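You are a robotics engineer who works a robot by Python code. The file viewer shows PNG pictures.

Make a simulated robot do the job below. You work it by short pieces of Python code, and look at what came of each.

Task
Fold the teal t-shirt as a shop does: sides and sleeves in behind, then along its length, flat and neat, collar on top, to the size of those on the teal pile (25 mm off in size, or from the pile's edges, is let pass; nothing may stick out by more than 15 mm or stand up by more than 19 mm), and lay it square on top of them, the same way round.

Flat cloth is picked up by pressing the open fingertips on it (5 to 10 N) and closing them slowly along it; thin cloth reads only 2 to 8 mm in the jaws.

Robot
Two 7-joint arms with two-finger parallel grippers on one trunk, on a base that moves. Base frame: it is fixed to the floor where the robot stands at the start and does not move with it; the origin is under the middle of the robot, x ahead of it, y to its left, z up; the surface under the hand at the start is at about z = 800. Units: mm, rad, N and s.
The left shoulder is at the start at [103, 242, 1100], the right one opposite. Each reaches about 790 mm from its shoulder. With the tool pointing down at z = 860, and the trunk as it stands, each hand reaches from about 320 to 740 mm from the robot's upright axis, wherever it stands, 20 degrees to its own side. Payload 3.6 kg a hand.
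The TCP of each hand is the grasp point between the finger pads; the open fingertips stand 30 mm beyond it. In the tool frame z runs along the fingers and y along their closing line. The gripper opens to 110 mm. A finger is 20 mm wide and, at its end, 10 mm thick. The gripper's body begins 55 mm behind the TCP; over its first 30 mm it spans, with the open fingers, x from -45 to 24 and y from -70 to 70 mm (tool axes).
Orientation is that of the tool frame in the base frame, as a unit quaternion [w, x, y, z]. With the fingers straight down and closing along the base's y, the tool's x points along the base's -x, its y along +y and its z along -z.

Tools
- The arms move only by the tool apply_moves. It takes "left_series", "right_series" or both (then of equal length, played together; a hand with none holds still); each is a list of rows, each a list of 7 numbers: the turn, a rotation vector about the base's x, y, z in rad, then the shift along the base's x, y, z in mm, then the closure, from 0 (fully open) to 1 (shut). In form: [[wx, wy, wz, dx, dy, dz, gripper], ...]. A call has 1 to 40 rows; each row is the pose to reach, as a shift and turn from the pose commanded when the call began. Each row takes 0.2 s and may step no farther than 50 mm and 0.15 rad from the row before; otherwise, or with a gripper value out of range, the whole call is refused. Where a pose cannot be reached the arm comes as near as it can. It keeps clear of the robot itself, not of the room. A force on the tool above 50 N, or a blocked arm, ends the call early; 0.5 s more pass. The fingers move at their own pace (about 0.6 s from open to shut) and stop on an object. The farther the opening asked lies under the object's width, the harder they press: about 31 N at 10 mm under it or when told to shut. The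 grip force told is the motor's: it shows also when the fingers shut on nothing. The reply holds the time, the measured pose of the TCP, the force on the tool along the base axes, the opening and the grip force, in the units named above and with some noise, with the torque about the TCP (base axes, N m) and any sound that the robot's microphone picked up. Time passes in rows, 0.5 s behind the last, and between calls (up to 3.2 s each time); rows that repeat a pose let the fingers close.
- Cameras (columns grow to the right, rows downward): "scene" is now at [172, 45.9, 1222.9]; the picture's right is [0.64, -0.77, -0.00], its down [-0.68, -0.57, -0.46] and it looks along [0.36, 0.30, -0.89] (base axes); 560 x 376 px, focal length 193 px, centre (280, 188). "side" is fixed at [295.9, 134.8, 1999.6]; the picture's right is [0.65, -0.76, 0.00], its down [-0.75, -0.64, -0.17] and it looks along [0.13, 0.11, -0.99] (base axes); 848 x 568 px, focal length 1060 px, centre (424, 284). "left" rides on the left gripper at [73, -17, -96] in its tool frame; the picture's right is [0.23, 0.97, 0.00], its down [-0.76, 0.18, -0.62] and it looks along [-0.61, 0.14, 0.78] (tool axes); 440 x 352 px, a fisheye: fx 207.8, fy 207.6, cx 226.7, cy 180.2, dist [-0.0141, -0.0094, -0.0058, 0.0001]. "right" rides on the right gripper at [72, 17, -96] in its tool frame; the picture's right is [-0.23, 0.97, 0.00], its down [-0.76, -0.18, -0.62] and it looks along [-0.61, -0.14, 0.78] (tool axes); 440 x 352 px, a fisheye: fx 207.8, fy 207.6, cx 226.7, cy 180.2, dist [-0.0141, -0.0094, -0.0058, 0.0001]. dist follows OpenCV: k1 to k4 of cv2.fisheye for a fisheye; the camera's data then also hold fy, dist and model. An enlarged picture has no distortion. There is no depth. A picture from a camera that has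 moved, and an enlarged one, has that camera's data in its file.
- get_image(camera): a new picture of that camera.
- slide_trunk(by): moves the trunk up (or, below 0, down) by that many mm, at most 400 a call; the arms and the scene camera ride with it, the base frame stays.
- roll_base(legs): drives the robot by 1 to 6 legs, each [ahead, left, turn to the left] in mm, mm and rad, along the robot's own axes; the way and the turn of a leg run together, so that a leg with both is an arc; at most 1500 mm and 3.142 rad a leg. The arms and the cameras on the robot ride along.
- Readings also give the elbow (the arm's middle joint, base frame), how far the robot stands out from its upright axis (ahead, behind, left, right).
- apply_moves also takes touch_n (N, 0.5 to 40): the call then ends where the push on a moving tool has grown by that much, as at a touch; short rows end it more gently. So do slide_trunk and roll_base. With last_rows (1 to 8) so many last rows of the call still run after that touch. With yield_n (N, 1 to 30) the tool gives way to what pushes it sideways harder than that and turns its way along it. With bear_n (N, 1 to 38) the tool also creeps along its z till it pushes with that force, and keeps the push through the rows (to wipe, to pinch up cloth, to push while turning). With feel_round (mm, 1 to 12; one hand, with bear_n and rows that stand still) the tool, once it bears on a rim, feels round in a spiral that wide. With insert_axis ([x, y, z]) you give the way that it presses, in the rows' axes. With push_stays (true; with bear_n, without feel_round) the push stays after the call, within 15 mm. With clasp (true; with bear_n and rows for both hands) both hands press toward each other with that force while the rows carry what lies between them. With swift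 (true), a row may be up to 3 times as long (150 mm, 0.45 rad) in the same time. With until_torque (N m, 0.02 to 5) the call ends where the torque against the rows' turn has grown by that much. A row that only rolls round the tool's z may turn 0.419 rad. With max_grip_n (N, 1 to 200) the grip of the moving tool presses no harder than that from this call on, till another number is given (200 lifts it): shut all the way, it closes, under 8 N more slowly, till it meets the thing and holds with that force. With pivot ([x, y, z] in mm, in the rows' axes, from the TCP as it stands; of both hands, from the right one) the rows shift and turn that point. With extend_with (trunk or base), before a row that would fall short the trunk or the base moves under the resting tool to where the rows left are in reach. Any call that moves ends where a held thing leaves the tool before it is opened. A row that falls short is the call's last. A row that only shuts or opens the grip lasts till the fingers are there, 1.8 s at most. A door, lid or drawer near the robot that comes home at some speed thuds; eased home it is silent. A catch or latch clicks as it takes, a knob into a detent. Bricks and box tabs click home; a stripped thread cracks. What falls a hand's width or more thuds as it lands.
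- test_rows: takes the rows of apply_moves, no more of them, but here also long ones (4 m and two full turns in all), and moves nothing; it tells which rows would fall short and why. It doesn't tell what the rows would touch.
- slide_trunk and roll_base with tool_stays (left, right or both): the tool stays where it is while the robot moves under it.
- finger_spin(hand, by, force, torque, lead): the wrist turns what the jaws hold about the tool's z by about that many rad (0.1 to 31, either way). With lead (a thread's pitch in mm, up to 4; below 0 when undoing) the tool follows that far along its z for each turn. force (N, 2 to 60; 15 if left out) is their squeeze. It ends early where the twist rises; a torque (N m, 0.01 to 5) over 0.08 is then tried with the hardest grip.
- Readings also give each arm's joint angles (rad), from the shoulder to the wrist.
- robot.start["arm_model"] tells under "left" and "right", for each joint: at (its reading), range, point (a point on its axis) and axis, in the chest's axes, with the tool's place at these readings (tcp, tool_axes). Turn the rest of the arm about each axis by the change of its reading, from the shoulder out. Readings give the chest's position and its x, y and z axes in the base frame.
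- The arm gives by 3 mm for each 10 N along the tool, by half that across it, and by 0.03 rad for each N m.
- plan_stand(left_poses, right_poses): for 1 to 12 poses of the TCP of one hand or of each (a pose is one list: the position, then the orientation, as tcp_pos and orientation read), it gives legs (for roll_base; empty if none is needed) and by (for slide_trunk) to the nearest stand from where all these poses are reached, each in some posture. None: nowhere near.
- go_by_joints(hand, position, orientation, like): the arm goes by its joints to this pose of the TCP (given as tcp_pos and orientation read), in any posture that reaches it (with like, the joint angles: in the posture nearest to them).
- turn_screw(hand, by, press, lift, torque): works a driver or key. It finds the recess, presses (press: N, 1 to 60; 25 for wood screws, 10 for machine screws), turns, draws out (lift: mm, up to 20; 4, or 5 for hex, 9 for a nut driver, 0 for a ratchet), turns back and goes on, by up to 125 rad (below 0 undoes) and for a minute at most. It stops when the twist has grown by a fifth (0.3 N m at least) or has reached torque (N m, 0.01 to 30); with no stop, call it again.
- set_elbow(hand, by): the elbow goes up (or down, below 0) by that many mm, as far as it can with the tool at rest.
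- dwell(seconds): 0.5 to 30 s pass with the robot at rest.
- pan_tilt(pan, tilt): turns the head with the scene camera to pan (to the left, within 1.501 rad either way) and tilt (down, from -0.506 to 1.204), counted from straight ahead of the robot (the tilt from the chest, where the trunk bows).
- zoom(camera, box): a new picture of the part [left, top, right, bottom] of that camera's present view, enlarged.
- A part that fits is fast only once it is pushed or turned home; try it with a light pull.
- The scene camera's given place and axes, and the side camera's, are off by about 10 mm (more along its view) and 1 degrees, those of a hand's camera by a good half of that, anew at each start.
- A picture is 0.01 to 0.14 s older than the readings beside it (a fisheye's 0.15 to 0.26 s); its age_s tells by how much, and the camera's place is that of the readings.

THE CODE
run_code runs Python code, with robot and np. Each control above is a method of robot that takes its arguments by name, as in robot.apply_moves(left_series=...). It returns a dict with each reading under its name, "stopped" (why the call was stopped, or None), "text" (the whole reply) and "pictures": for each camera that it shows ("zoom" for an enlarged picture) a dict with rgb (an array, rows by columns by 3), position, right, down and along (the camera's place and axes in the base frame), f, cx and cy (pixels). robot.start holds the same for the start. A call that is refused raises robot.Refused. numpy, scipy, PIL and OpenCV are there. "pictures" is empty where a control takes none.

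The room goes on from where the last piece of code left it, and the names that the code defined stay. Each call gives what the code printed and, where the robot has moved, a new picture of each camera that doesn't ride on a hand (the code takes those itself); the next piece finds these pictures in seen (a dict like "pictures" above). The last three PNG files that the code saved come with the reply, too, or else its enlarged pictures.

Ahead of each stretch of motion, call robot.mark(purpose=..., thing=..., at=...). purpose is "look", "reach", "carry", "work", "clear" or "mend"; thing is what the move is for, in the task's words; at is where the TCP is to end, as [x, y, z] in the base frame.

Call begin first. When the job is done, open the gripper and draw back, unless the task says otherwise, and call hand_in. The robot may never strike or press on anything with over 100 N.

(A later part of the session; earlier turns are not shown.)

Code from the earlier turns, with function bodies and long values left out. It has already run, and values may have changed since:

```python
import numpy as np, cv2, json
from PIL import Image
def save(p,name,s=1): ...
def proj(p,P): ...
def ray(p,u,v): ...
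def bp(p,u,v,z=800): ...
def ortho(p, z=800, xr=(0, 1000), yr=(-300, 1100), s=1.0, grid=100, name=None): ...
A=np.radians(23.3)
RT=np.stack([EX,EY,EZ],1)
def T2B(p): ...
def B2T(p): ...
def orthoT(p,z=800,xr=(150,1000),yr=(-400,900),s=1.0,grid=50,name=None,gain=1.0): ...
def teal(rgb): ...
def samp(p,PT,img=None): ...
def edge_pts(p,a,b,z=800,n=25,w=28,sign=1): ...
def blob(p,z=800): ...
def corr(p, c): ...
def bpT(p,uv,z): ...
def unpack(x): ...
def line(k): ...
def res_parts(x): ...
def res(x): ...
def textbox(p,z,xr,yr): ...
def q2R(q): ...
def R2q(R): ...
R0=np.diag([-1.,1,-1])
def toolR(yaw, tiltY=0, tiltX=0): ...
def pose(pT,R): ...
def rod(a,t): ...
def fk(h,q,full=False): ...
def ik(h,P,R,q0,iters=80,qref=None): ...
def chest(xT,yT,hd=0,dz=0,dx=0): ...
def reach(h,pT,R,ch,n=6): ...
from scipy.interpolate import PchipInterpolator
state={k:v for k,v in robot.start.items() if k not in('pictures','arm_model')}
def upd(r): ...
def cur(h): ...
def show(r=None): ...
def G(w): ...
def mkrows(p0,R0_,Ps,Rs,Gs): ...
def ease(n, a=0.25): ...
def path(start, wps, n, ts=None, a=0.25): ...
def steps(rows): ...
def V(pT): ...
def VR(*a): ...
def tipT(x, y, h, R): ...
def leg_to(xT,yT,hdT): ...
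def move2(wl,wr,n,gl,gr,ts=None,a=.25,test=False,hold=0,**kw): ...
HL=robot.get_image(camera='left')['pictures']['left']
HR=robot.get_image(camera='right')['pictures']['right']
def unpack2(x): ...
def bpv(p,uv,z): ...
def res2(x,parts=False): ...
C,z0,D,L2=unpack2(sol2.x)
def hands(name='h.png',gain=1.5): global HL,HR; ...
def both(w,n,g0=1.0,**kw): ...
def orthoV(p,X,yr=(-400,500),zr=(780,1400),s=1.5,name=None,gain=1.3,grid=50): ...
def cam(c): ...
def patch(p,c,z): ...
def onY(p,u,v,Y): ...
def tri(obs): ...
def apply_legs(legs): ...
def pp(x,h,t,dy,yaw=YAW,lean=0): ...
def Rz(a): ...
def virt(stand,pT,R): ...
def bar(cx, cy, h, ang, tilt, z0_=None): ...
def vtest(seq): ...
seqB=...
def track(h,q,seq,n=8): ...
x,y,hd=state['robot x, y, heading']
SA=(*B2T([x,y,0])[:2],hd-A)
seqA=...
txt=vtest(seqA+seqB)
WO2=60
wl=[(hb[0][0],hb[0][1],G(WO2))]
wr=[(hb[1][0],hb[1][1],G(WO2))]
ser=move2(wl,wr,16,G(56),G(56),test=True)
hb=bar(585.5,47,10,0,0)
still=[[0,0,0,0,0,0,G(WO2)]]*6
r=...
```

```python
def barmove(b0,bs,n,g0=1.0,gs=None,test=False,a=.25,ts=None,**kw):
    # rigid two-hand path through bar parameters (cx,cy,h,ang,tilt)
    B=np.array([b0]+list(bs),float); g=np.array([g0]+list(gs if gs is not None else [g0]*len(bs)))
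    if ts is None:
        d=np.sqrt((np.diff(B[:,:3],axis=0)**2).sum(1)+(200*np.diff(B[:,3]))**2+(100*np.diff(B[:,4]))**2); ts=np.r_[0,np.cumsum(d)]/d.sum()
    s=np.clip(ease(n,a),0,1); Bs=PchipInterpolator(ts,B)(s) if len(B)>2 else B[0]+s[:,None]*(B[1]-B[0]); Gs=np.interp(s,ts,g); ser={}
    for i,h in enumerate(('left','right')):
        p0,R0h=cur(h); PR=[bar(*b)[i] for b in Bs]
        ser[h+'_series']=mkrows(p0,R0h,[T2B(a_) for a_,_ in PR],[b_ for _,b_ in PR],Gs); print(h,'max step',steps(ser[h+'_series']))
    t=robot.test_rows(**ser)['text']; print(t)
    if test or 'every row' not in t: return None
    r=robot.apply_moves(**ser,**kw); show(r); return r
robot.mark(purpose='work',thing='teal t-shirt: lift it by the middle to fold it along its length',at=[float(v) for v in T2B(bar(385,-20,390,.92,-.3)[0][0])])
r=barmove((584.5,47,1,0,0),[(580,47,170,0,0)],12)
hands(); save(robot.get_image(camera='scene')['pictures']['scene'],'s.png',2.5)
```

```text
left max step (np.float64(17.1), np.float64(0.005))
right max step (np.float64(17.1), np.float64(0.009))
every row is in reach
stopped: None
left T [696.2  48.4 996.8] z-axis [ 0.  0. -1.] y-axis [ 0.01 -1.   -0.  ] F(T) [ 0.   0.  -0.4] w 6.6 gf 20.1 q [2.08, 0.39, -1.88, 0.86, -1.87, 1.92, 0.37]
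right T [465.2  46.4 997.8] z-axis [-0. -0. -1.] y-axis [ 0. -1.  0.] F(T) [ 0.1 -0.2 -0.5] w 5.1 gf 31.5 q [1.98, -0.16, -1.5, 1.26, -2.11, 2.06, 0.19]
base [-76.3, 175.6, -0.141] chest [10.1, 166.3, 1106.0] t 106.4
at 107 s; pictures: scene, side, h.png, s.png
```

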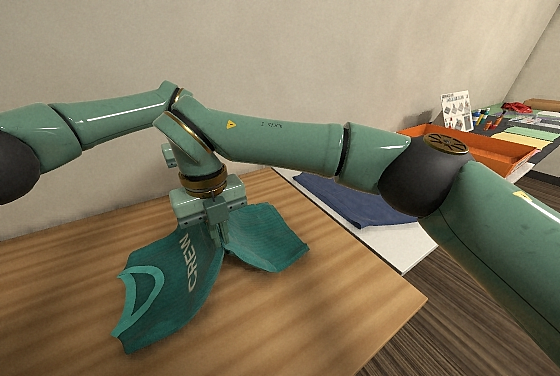

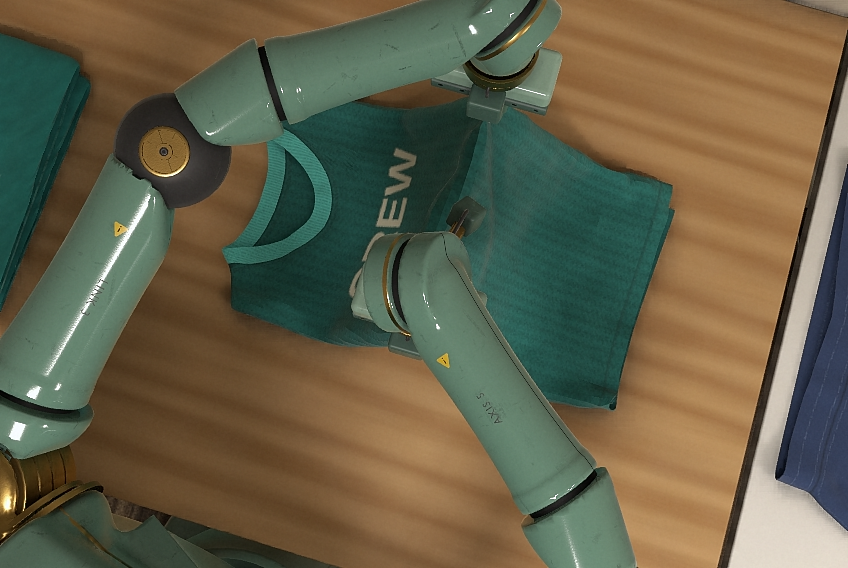

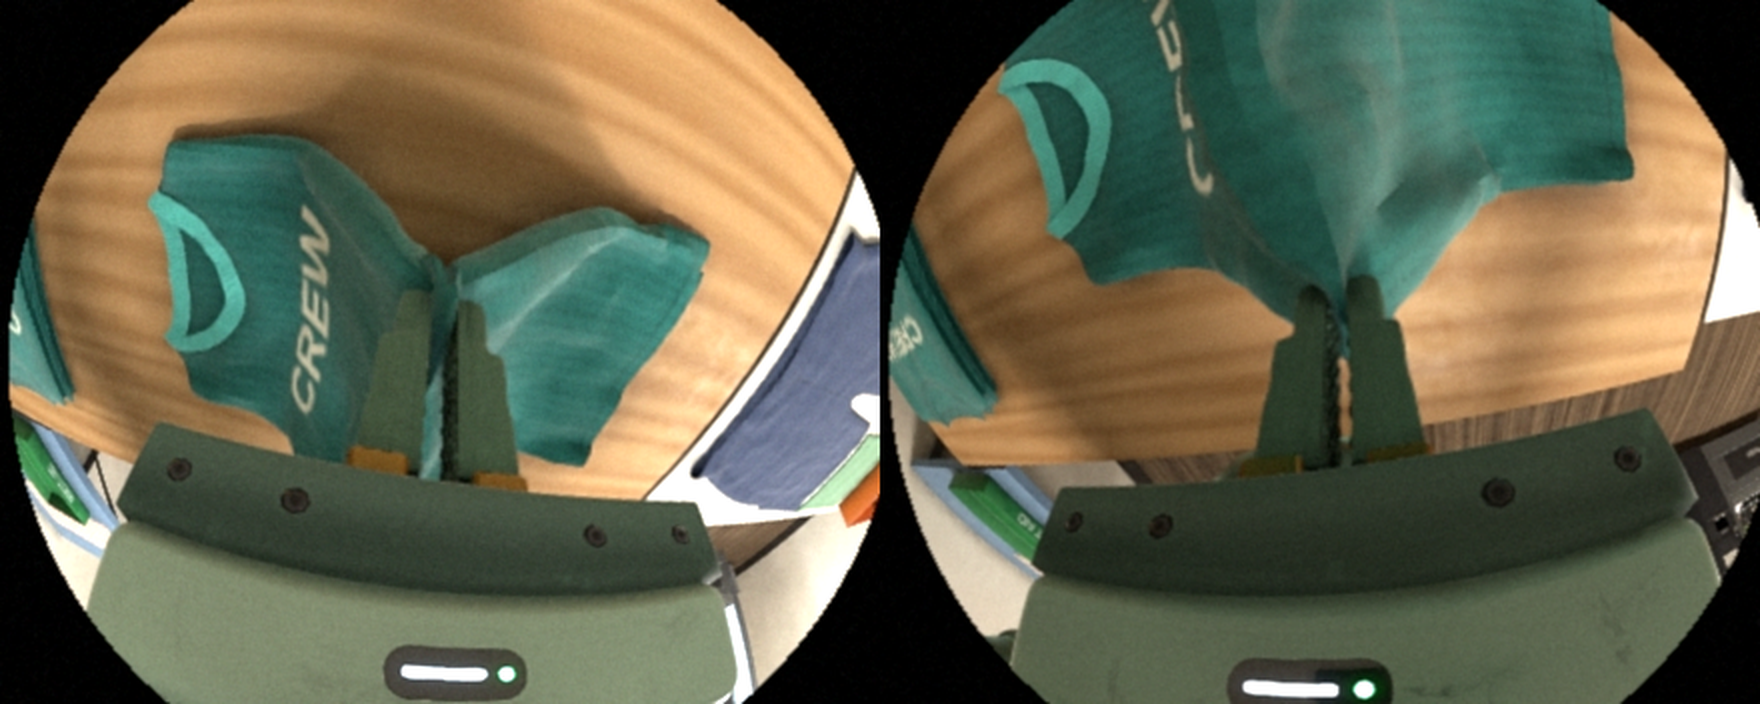

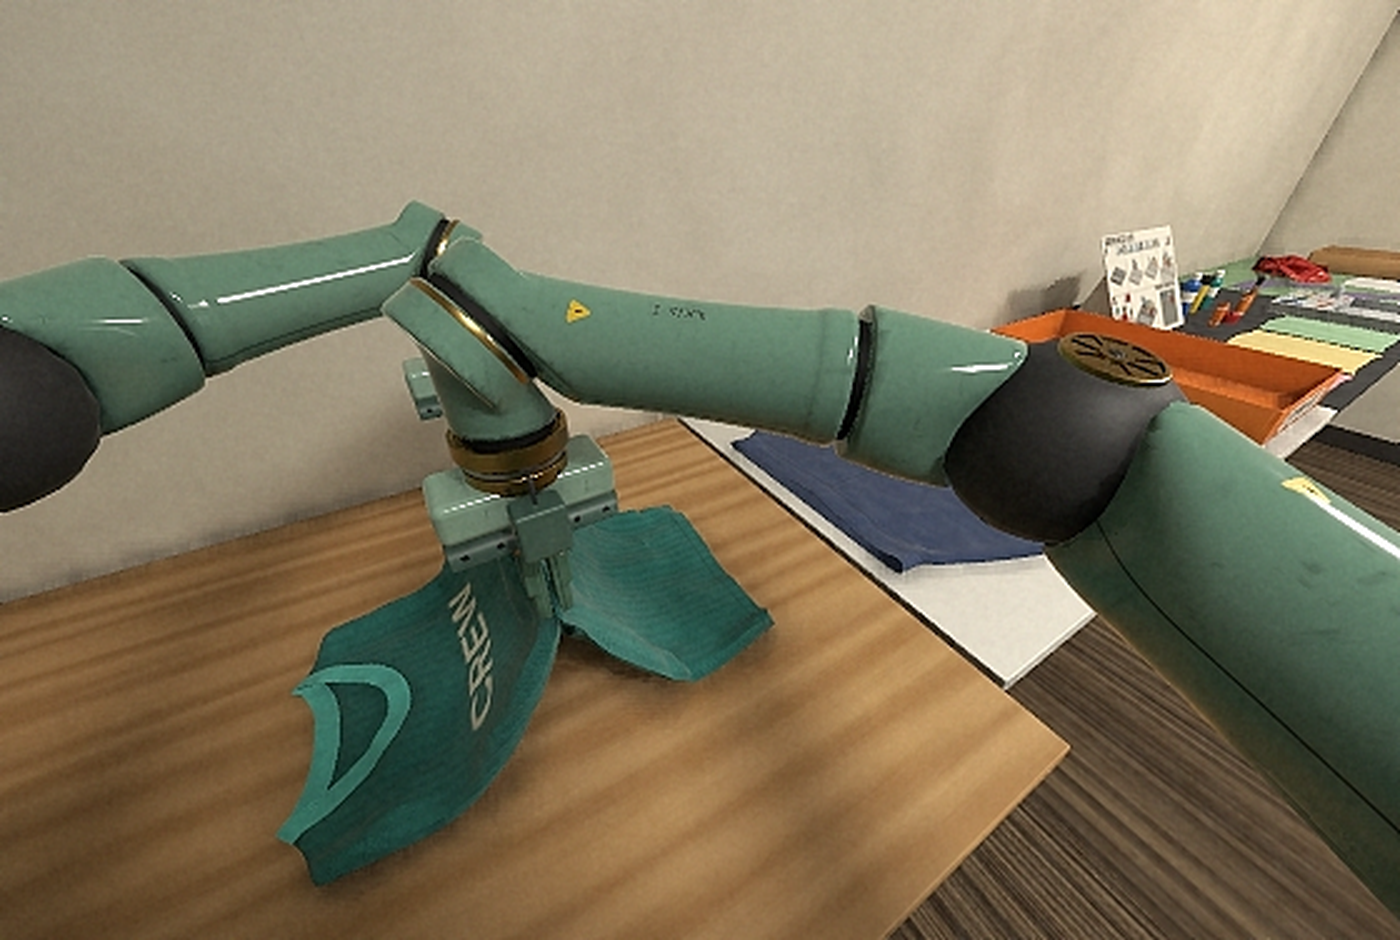

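```python
show()
robot.mark(purpose='work',thing='teal t-shirt: lift it by the middle to fold it along its length',at=[float(v) for v in T2B(bar(372,54,385,.923,-.2)[0][0])])
r=barmove((580.7,47.4,166,0,0),[(555,50,275,0,-.05),(515,54,360,.12,-.12),(440,56,385,.55,-.2),(372,54,385,.923,-.2)],32)
hands(); save(robot.get_image(camera='scene')['pictures']['scene'],'s.png',2.5)
```

```text
left T [696.2  48.4 996.8] z-axis [ 0.  0. -1.] y-axis [ 0.01 -1.   -0.  ] F(T) [ 0.   0.  -0.4] w 6.6 gf 20.1 q [2.08, 0.39, -1.88, 0.86, -1.87, 1.92, 0.37]
right T [465.2  46.4 997.8] z-axis [-0. -0. -1.] y-axis [ 0. -1.  0.] F(T) [ 0.1 -0.2 -0.5] w 5.1 gf 31.5 q [1.98, -0.16, -1.5, 1.26, -2.11, 2.06, 0.19]
base [-76.3, 175.6, -0.141] chest [10.1, 166.3, 1106.0] t 106.4
left max step (np.float64(18.3), np.float64(0.071))
right max step (np.float64(18.1), np.float64(0.071))
every row is in reach
stopped: None
left T [ 437.   149.3 1215.2] z-axis [ 0.16 -0.12 -0.98] y-axis [ 0.78 -0.6   0.2 ] F(T) [ 0.1 -0.2 -0.5] w 6.6 gf 20.0 q [2.64, 0.78, -1.53, 1.91, -1.81, 2.33, 1.84]
right T [ 296.6  -35.4 1215.9] z-axis [ 0.16 -0.12 -0.98] y-axis [ 0.78 -0.59  0.2 ] F(T) [-0.4 -0.4 -0.7] w 5.1 gf 31.1 q [2.53, 0.32, -1.34, 1.76, -1.85, 2.34, -0.76]
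base [-76.3, 175.6, -0.141] chest [9.7, 165.9, 1106.3] t 113.3
at 114 s; pictures: scene, side, h.png, s.png
```

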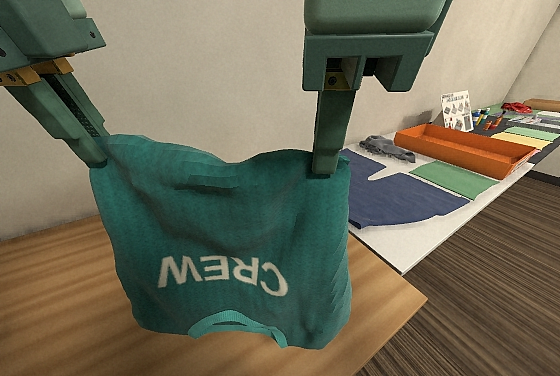

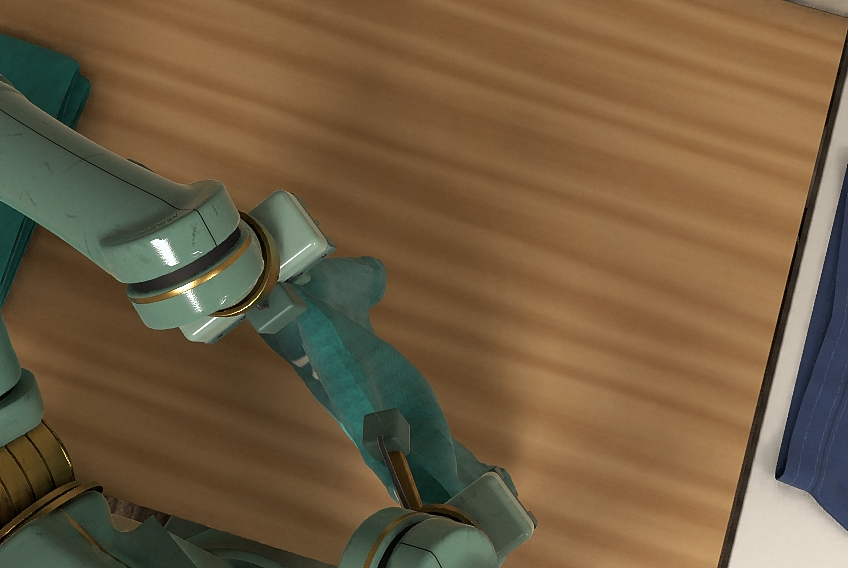

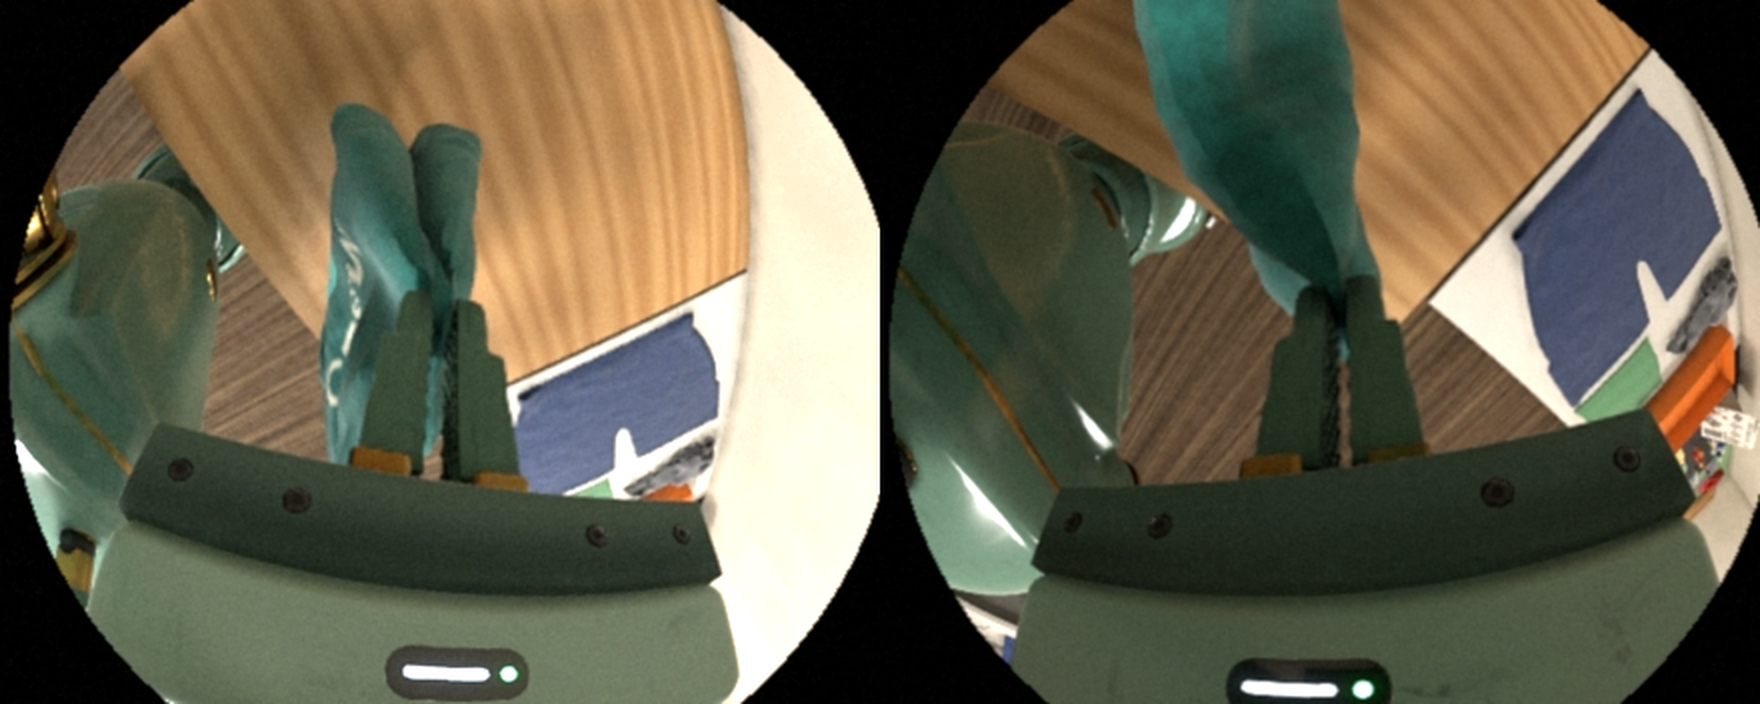

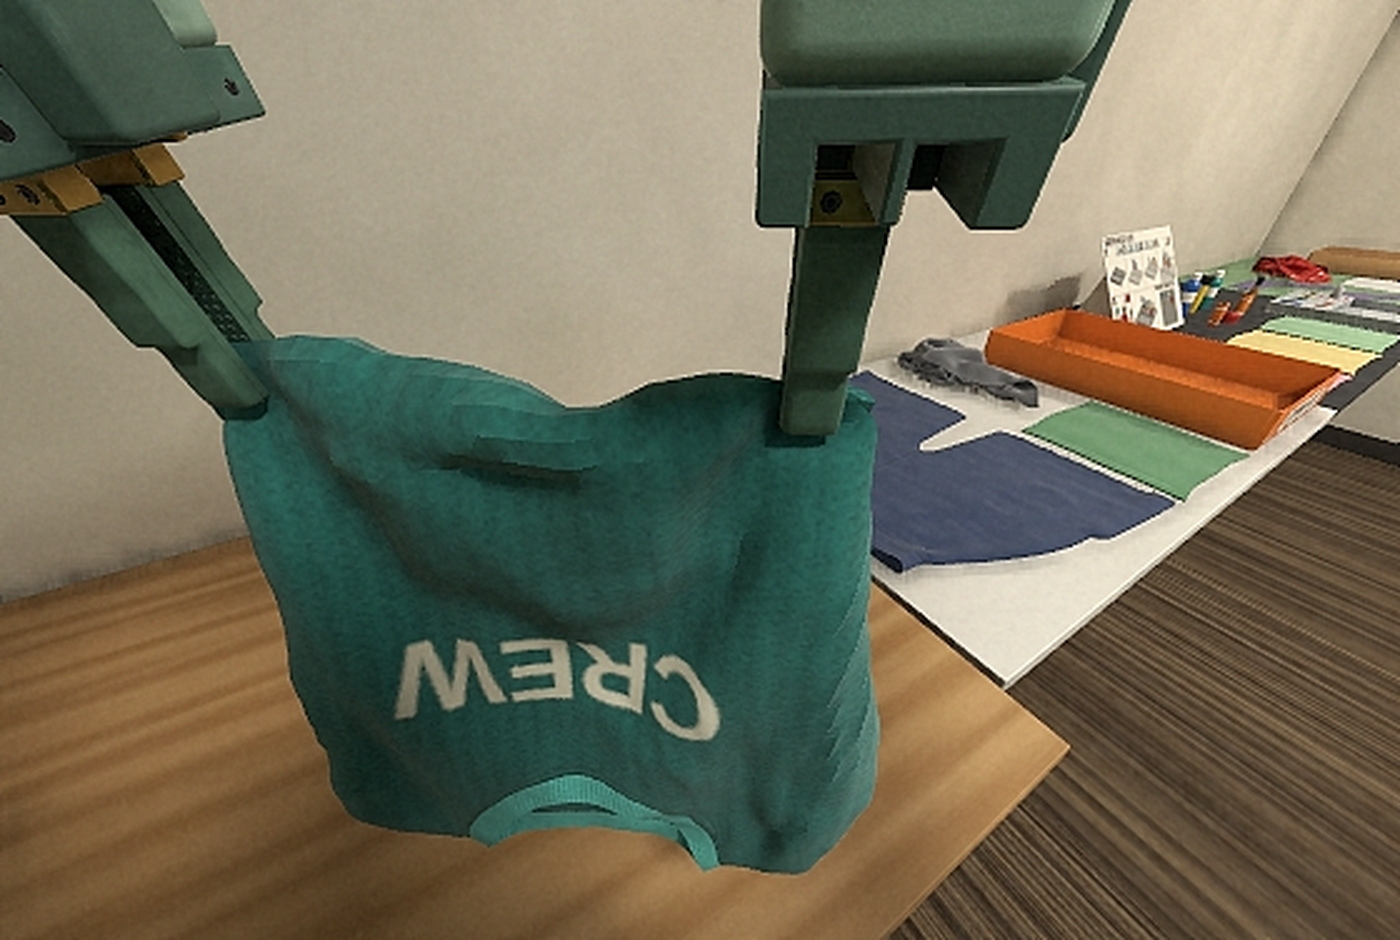

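```python
for st_ in ((-130,560,.1),(-200,560,.1),(-280,560,0)):
    Rp=RT@Rz(st_[2]); op=T2B([st_[0],st_[1],0]); Rr=Rp@R0
    vs=((600,300,900),(100,740,900),(-150,640,900))
    Lp=[[*map(float,op+Rp@np.array(v)),*map(float,R2q(Rr))] for v in vs]; Rq=[[*map(float,op+Rp@(np.array(v)*[1,-1,1])),*map(float,R2q(Rr))] for v in vs]
    r=robot.plan_stand(left_poses=Lp,right_poses=Rq); print(st_,r['by'],apply_legs(r['legs']) if r['legs'] is not None else None)
save(robot.zoom(camera='left',box=[120,40,290,200])['pictures']['zoom'],'a.png',2)
```

```text
(-130, 560, 0.1) 0.0 (array([-140.,  540.]), np.float64(-0.02))
(-200, 560, 0.1) 0.0 (array([-204.,  579.]), np.float64(-0.02))
(-280, 560, 0) 0.0 (array([-243.,  515.]), np.float64(-0.02))
at 114 s; pictures: scene, side, a.png
```

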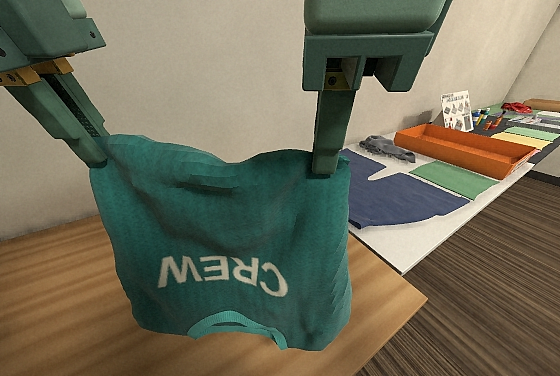

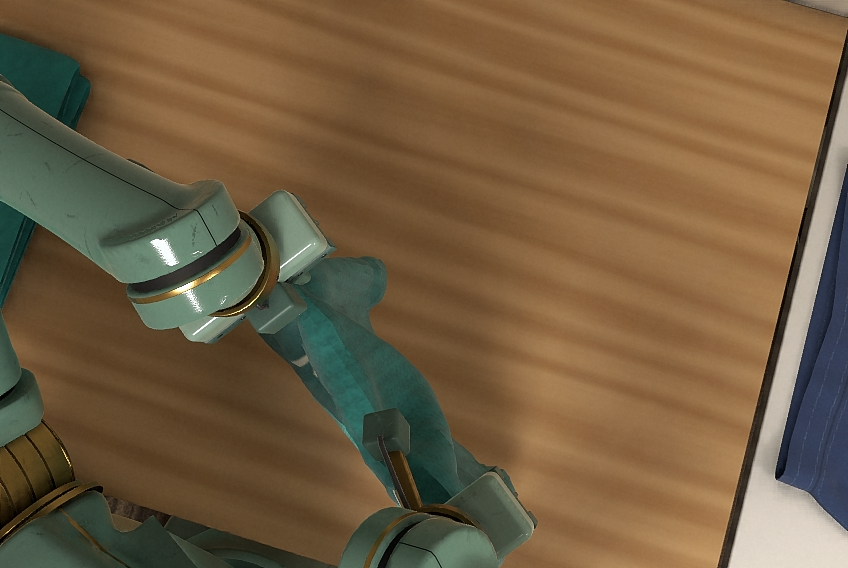

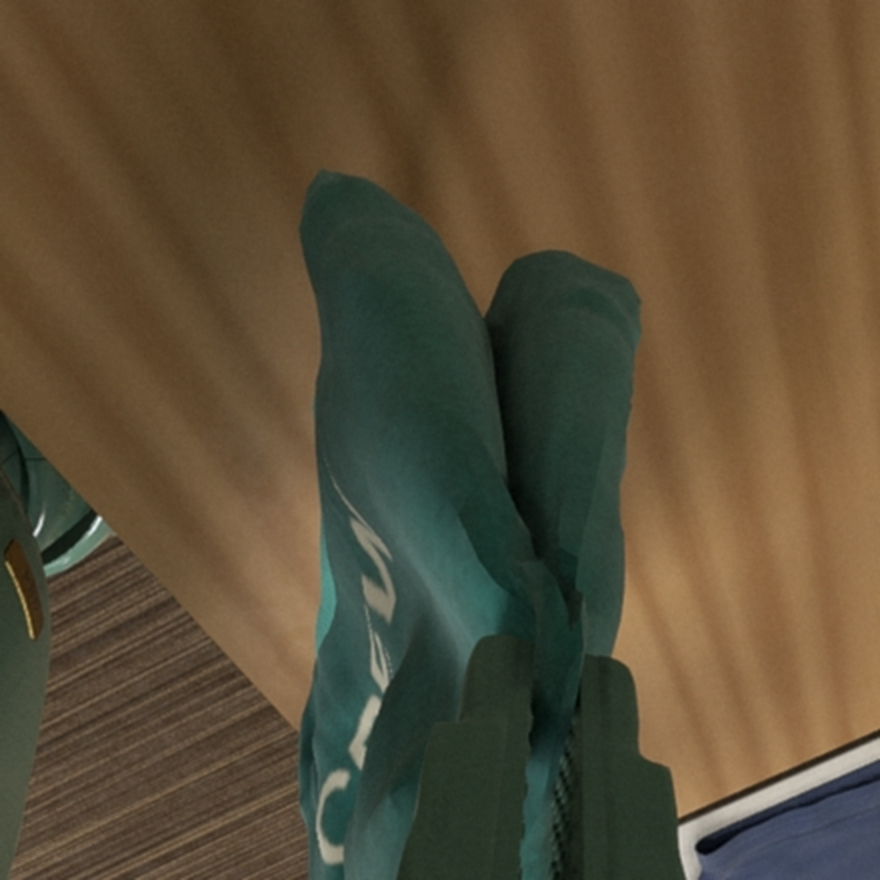

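```python
SB0=(-125,545,.1)
robot.mark(purpose='carry',thing='folded teal t-shirt, onto the teal pile',at=[float(v) for v in T2B(bar(650,665,38,np.pi/2,.1)[0][0])])
lg=leg_to(*SB0); print(lg)
r=robot.roll_base(legs=[lg]); show(r); print(B2T([*state['robot x, y, heading'][:2],0]), state['robot x, y, heading'][2]-A, r['stands out'])
if r['stopped'] is None: upd(robot.pan_tilt(pan=0.15,tilt=0.95))
hands(); save(robot.get_image(camera='scene')['pictures']['scene'],'s.png',2.5)
```

```text
[-203.28617782537194, 322.72408198572583, 0.6476617157146788]
stopped: None
left T [ 256.3  769.5 1215.2] z-axis [ 0.2  -0.01 -0.98] y-axis [ 0.98 -0.02  0.2 ] F(T) [-0.2  0.1 -0.7] w 6.6 gf 20.1 q [2.64, 0.78, -1.54, 1.91, -1.81, 2.33, 1.84]
right T [ 251.3  537.3 1215.4] z-axis [ 0.2  -0.   -0.98] y-axis [ 0.98 -0.02  0.2 ] F(T) [ 0.1 -0.6 -0.8] w 4.7 gf 30.9 q [2.53, 0.32, -1.34, 1.76, -1.85, 2.34, -0.76]
base [-326.5, 458.5, 0.492] chest [-253.3, 495.6, 1106.2] t 117.6
[-118.51513058  550.25327243    0.        ] 0.0853382842853212 [440.0, 320.0, 500.0, 370.0]
at 120 s; pictures: scene, side, h.png, s.png
```

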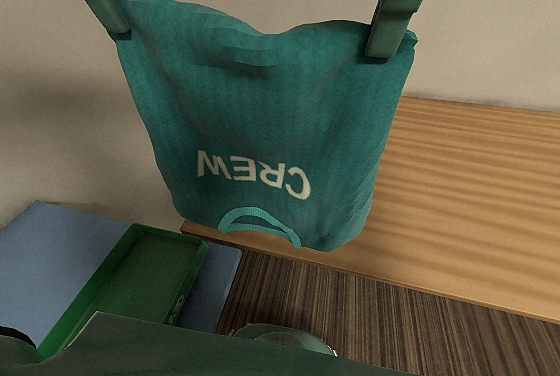

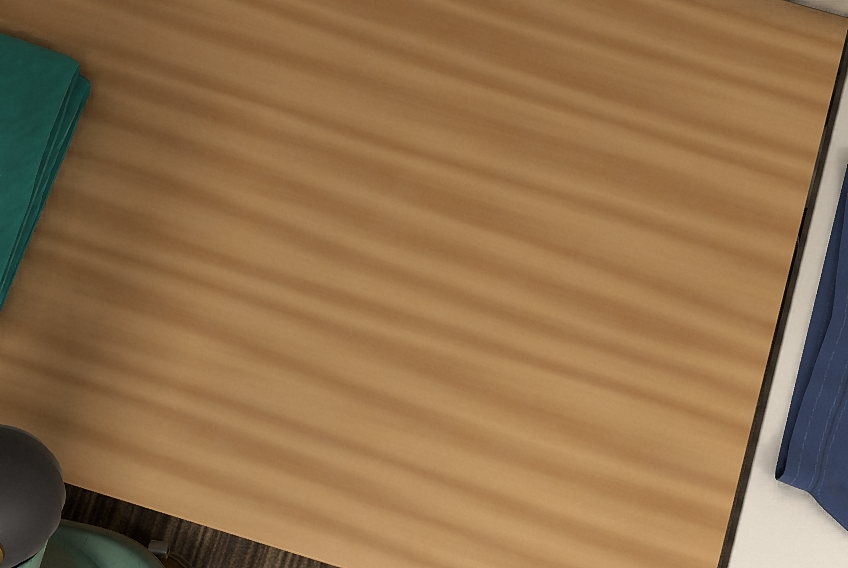

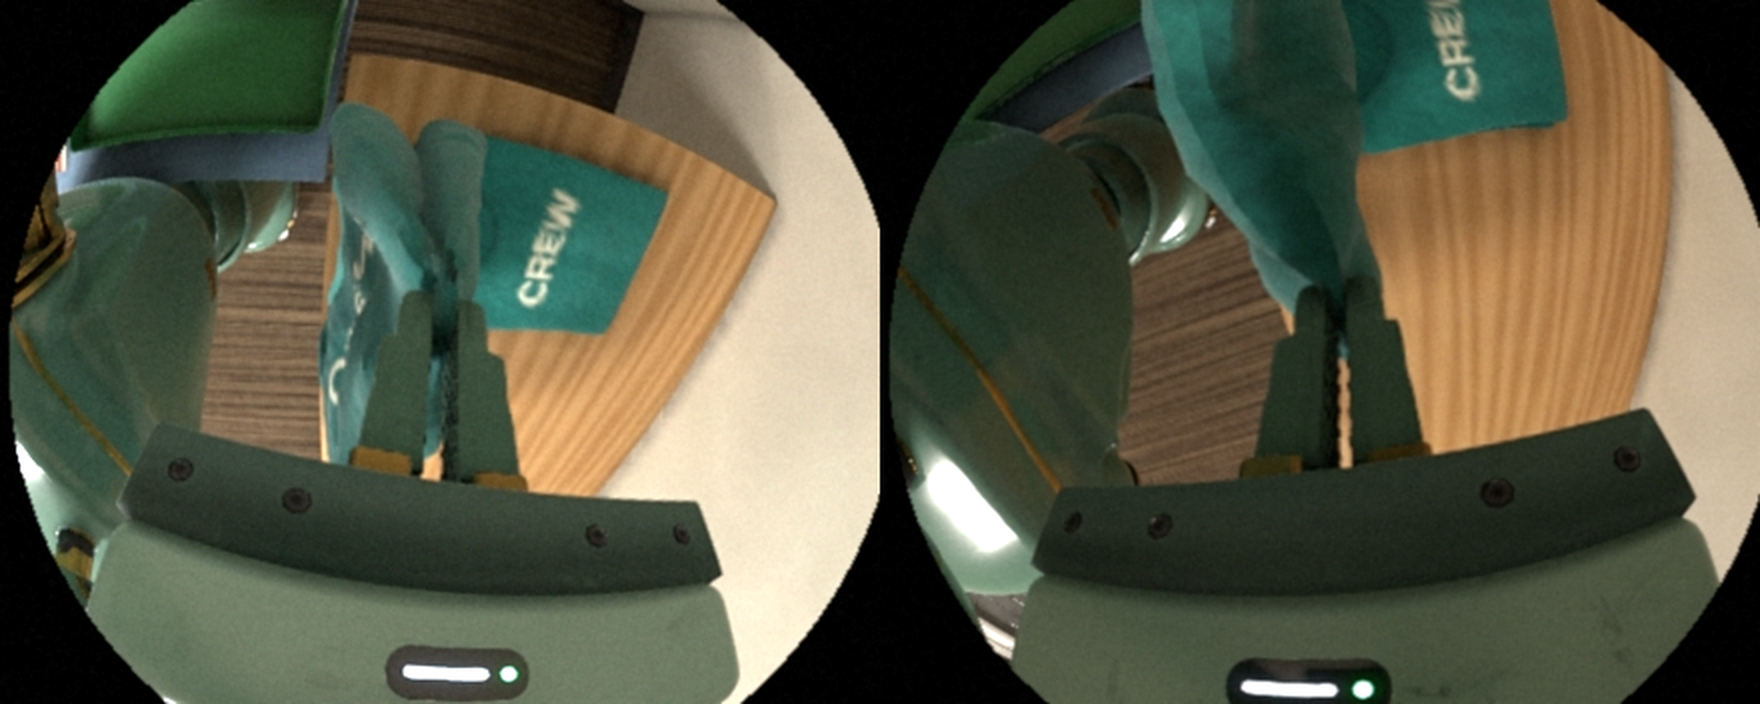

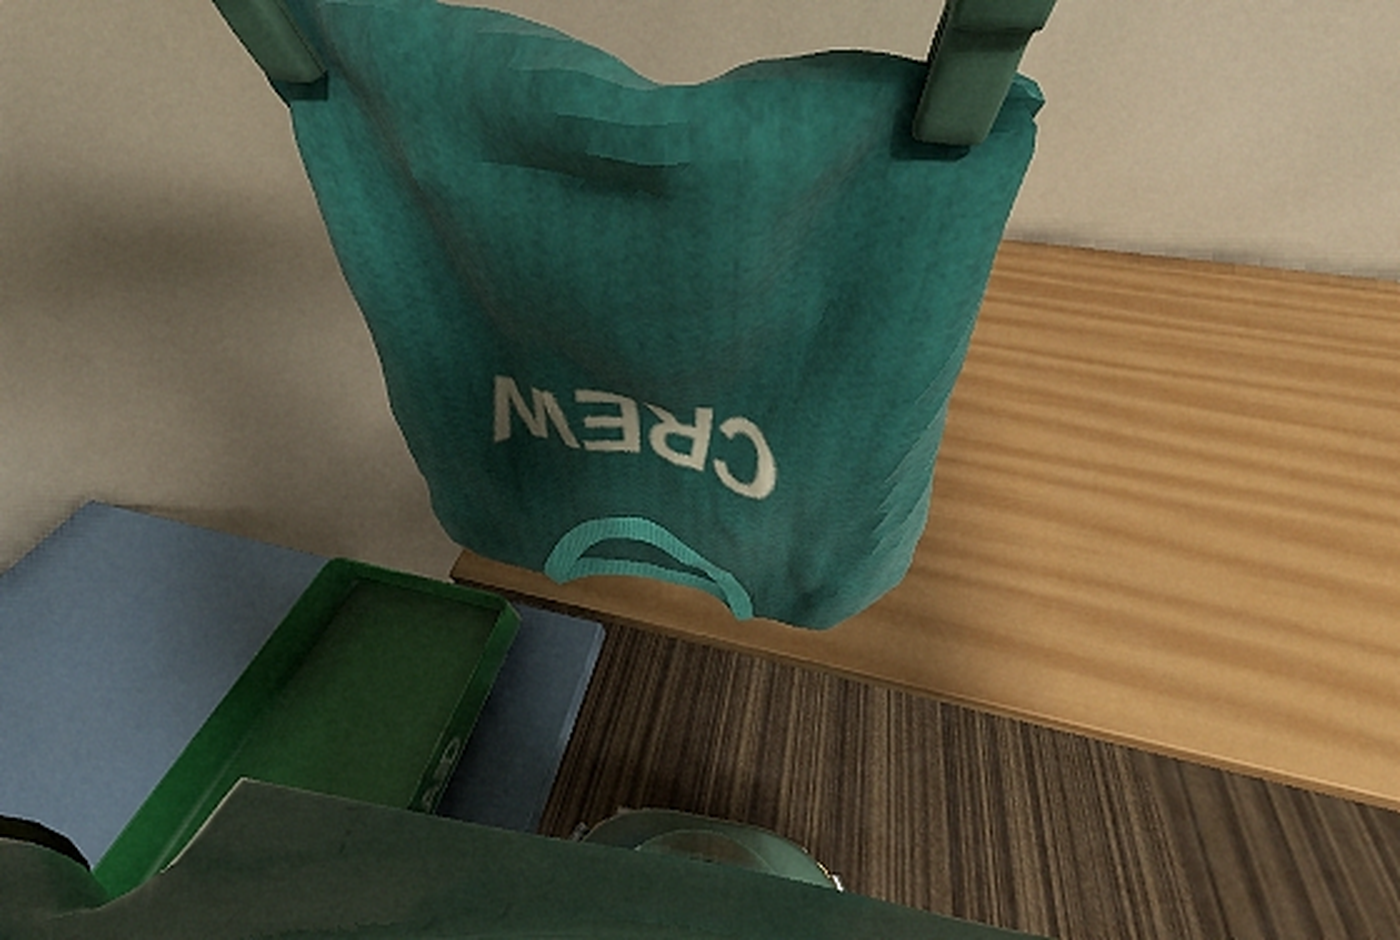

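```python
zl=corr(robot.zoom(camera='left',box=[150,30,360,190])['pictures']['zoom'],C['left']); zr=corr(robot.zoom(camera='right',box=[220,0,370,100])['pictures']['zoom'],C['right'])
ims=[orthoT(p,z=825,xr=(180,730),yr=(470,900),s=1.4,gain=1.4,grid=25) for p in (zl,zr,cam('side'))]
Image.fromarray(np.hstack(ims)).save('b.png'); save(zl,'c.png',2.5)
sc=cam('scene'); orthoV(sc,243,yr=(450,860),zr=(780,1240),s=2,name='a.png',grid=25); print(B2T(sc['position']),B2T(zl['position']))
```

```text
[  67.81308042  575.23684859 1239.46664601] [ 225.68165684  849.82185853 1303.84410585]
at 120 s; pictures: b.png, c.png, a.png
```

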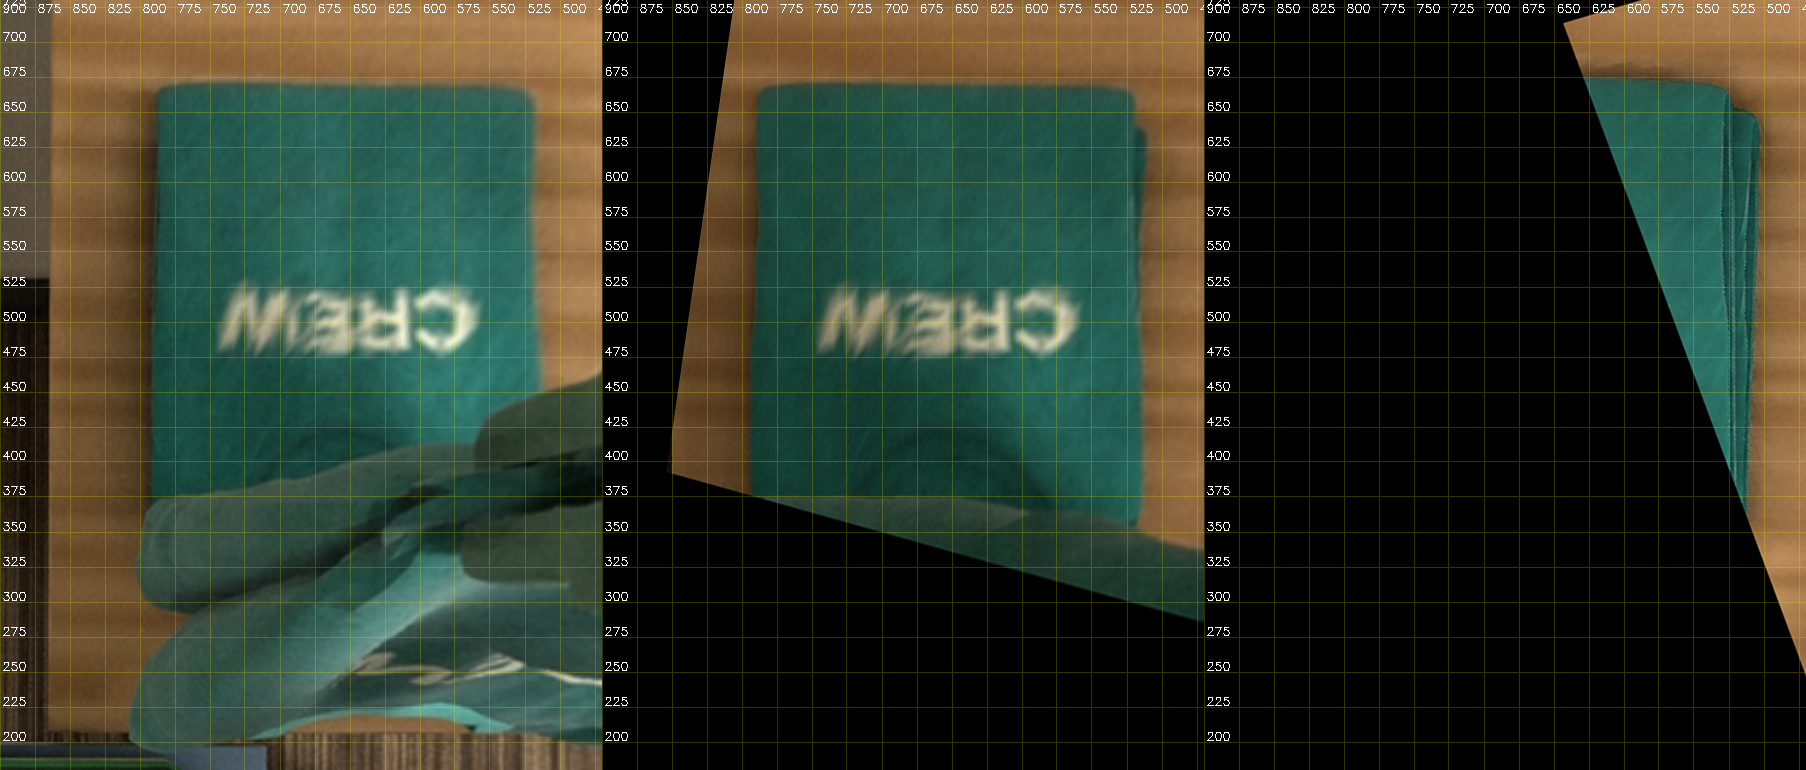

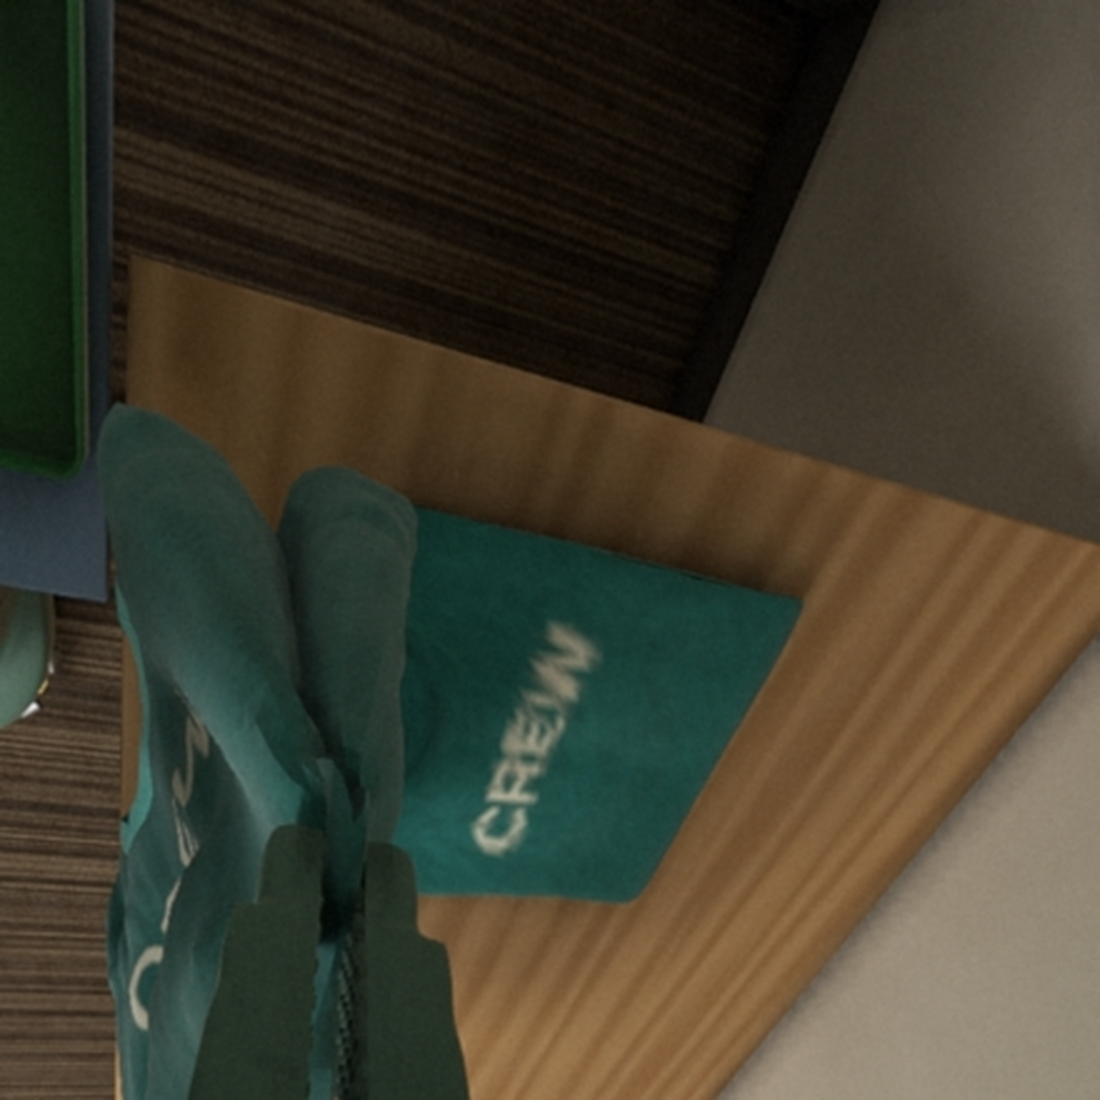

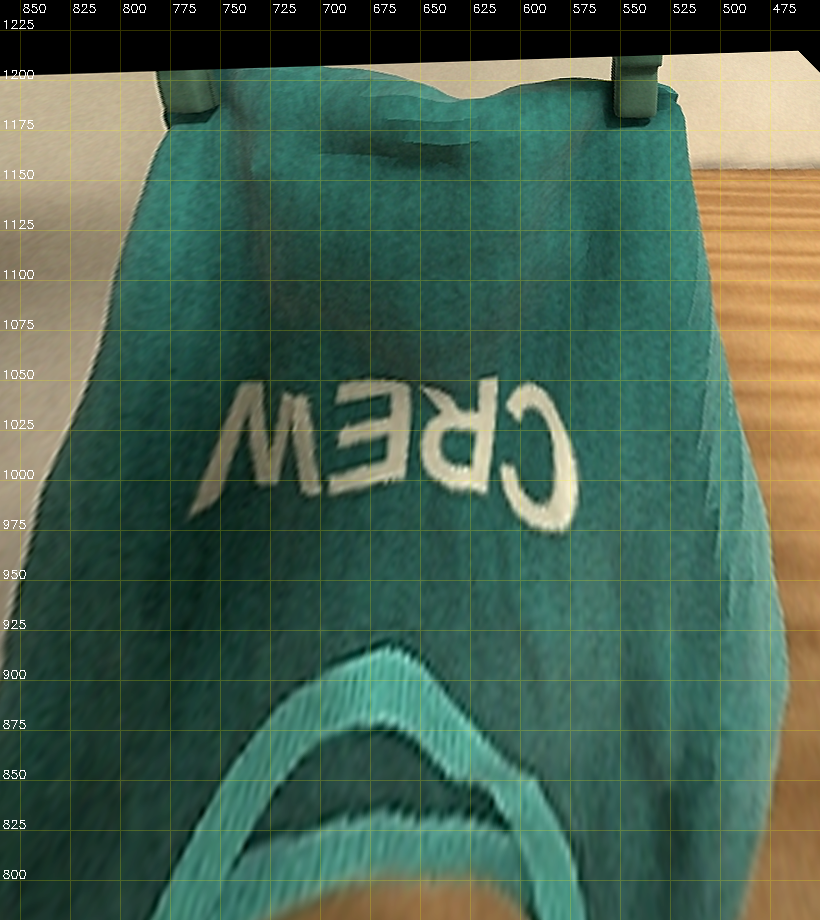

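```python
Z1=corr(robot.zoom(camera='scene',box=[150,110,400,280])['pictures']['zoom'],C['scene']); save(np.clip(Z1['rgb']*1.6,0,255),'a.png',2.5)
Z2=corr(robot.zoom(camera='right',box=[90,0,290,190])['pictures']['zoom'],C['right']); save(np.clip(Z2['rgb']*1.8,0,255),'b.png',2.2)
Z3=corr(robot.zoom(camera='left',box=[140,40,260,240])['pictures']['zoom'],C['left']); save(np.clip(Z3['rgb']*1.8,0,255),'c.png',2.5)
print(B2T(Z2['position']))
```

```text
[ 247.79144122  609.1749194  1306.98240789]
at 120 s; pictures: a.png, b.png, c.png
```

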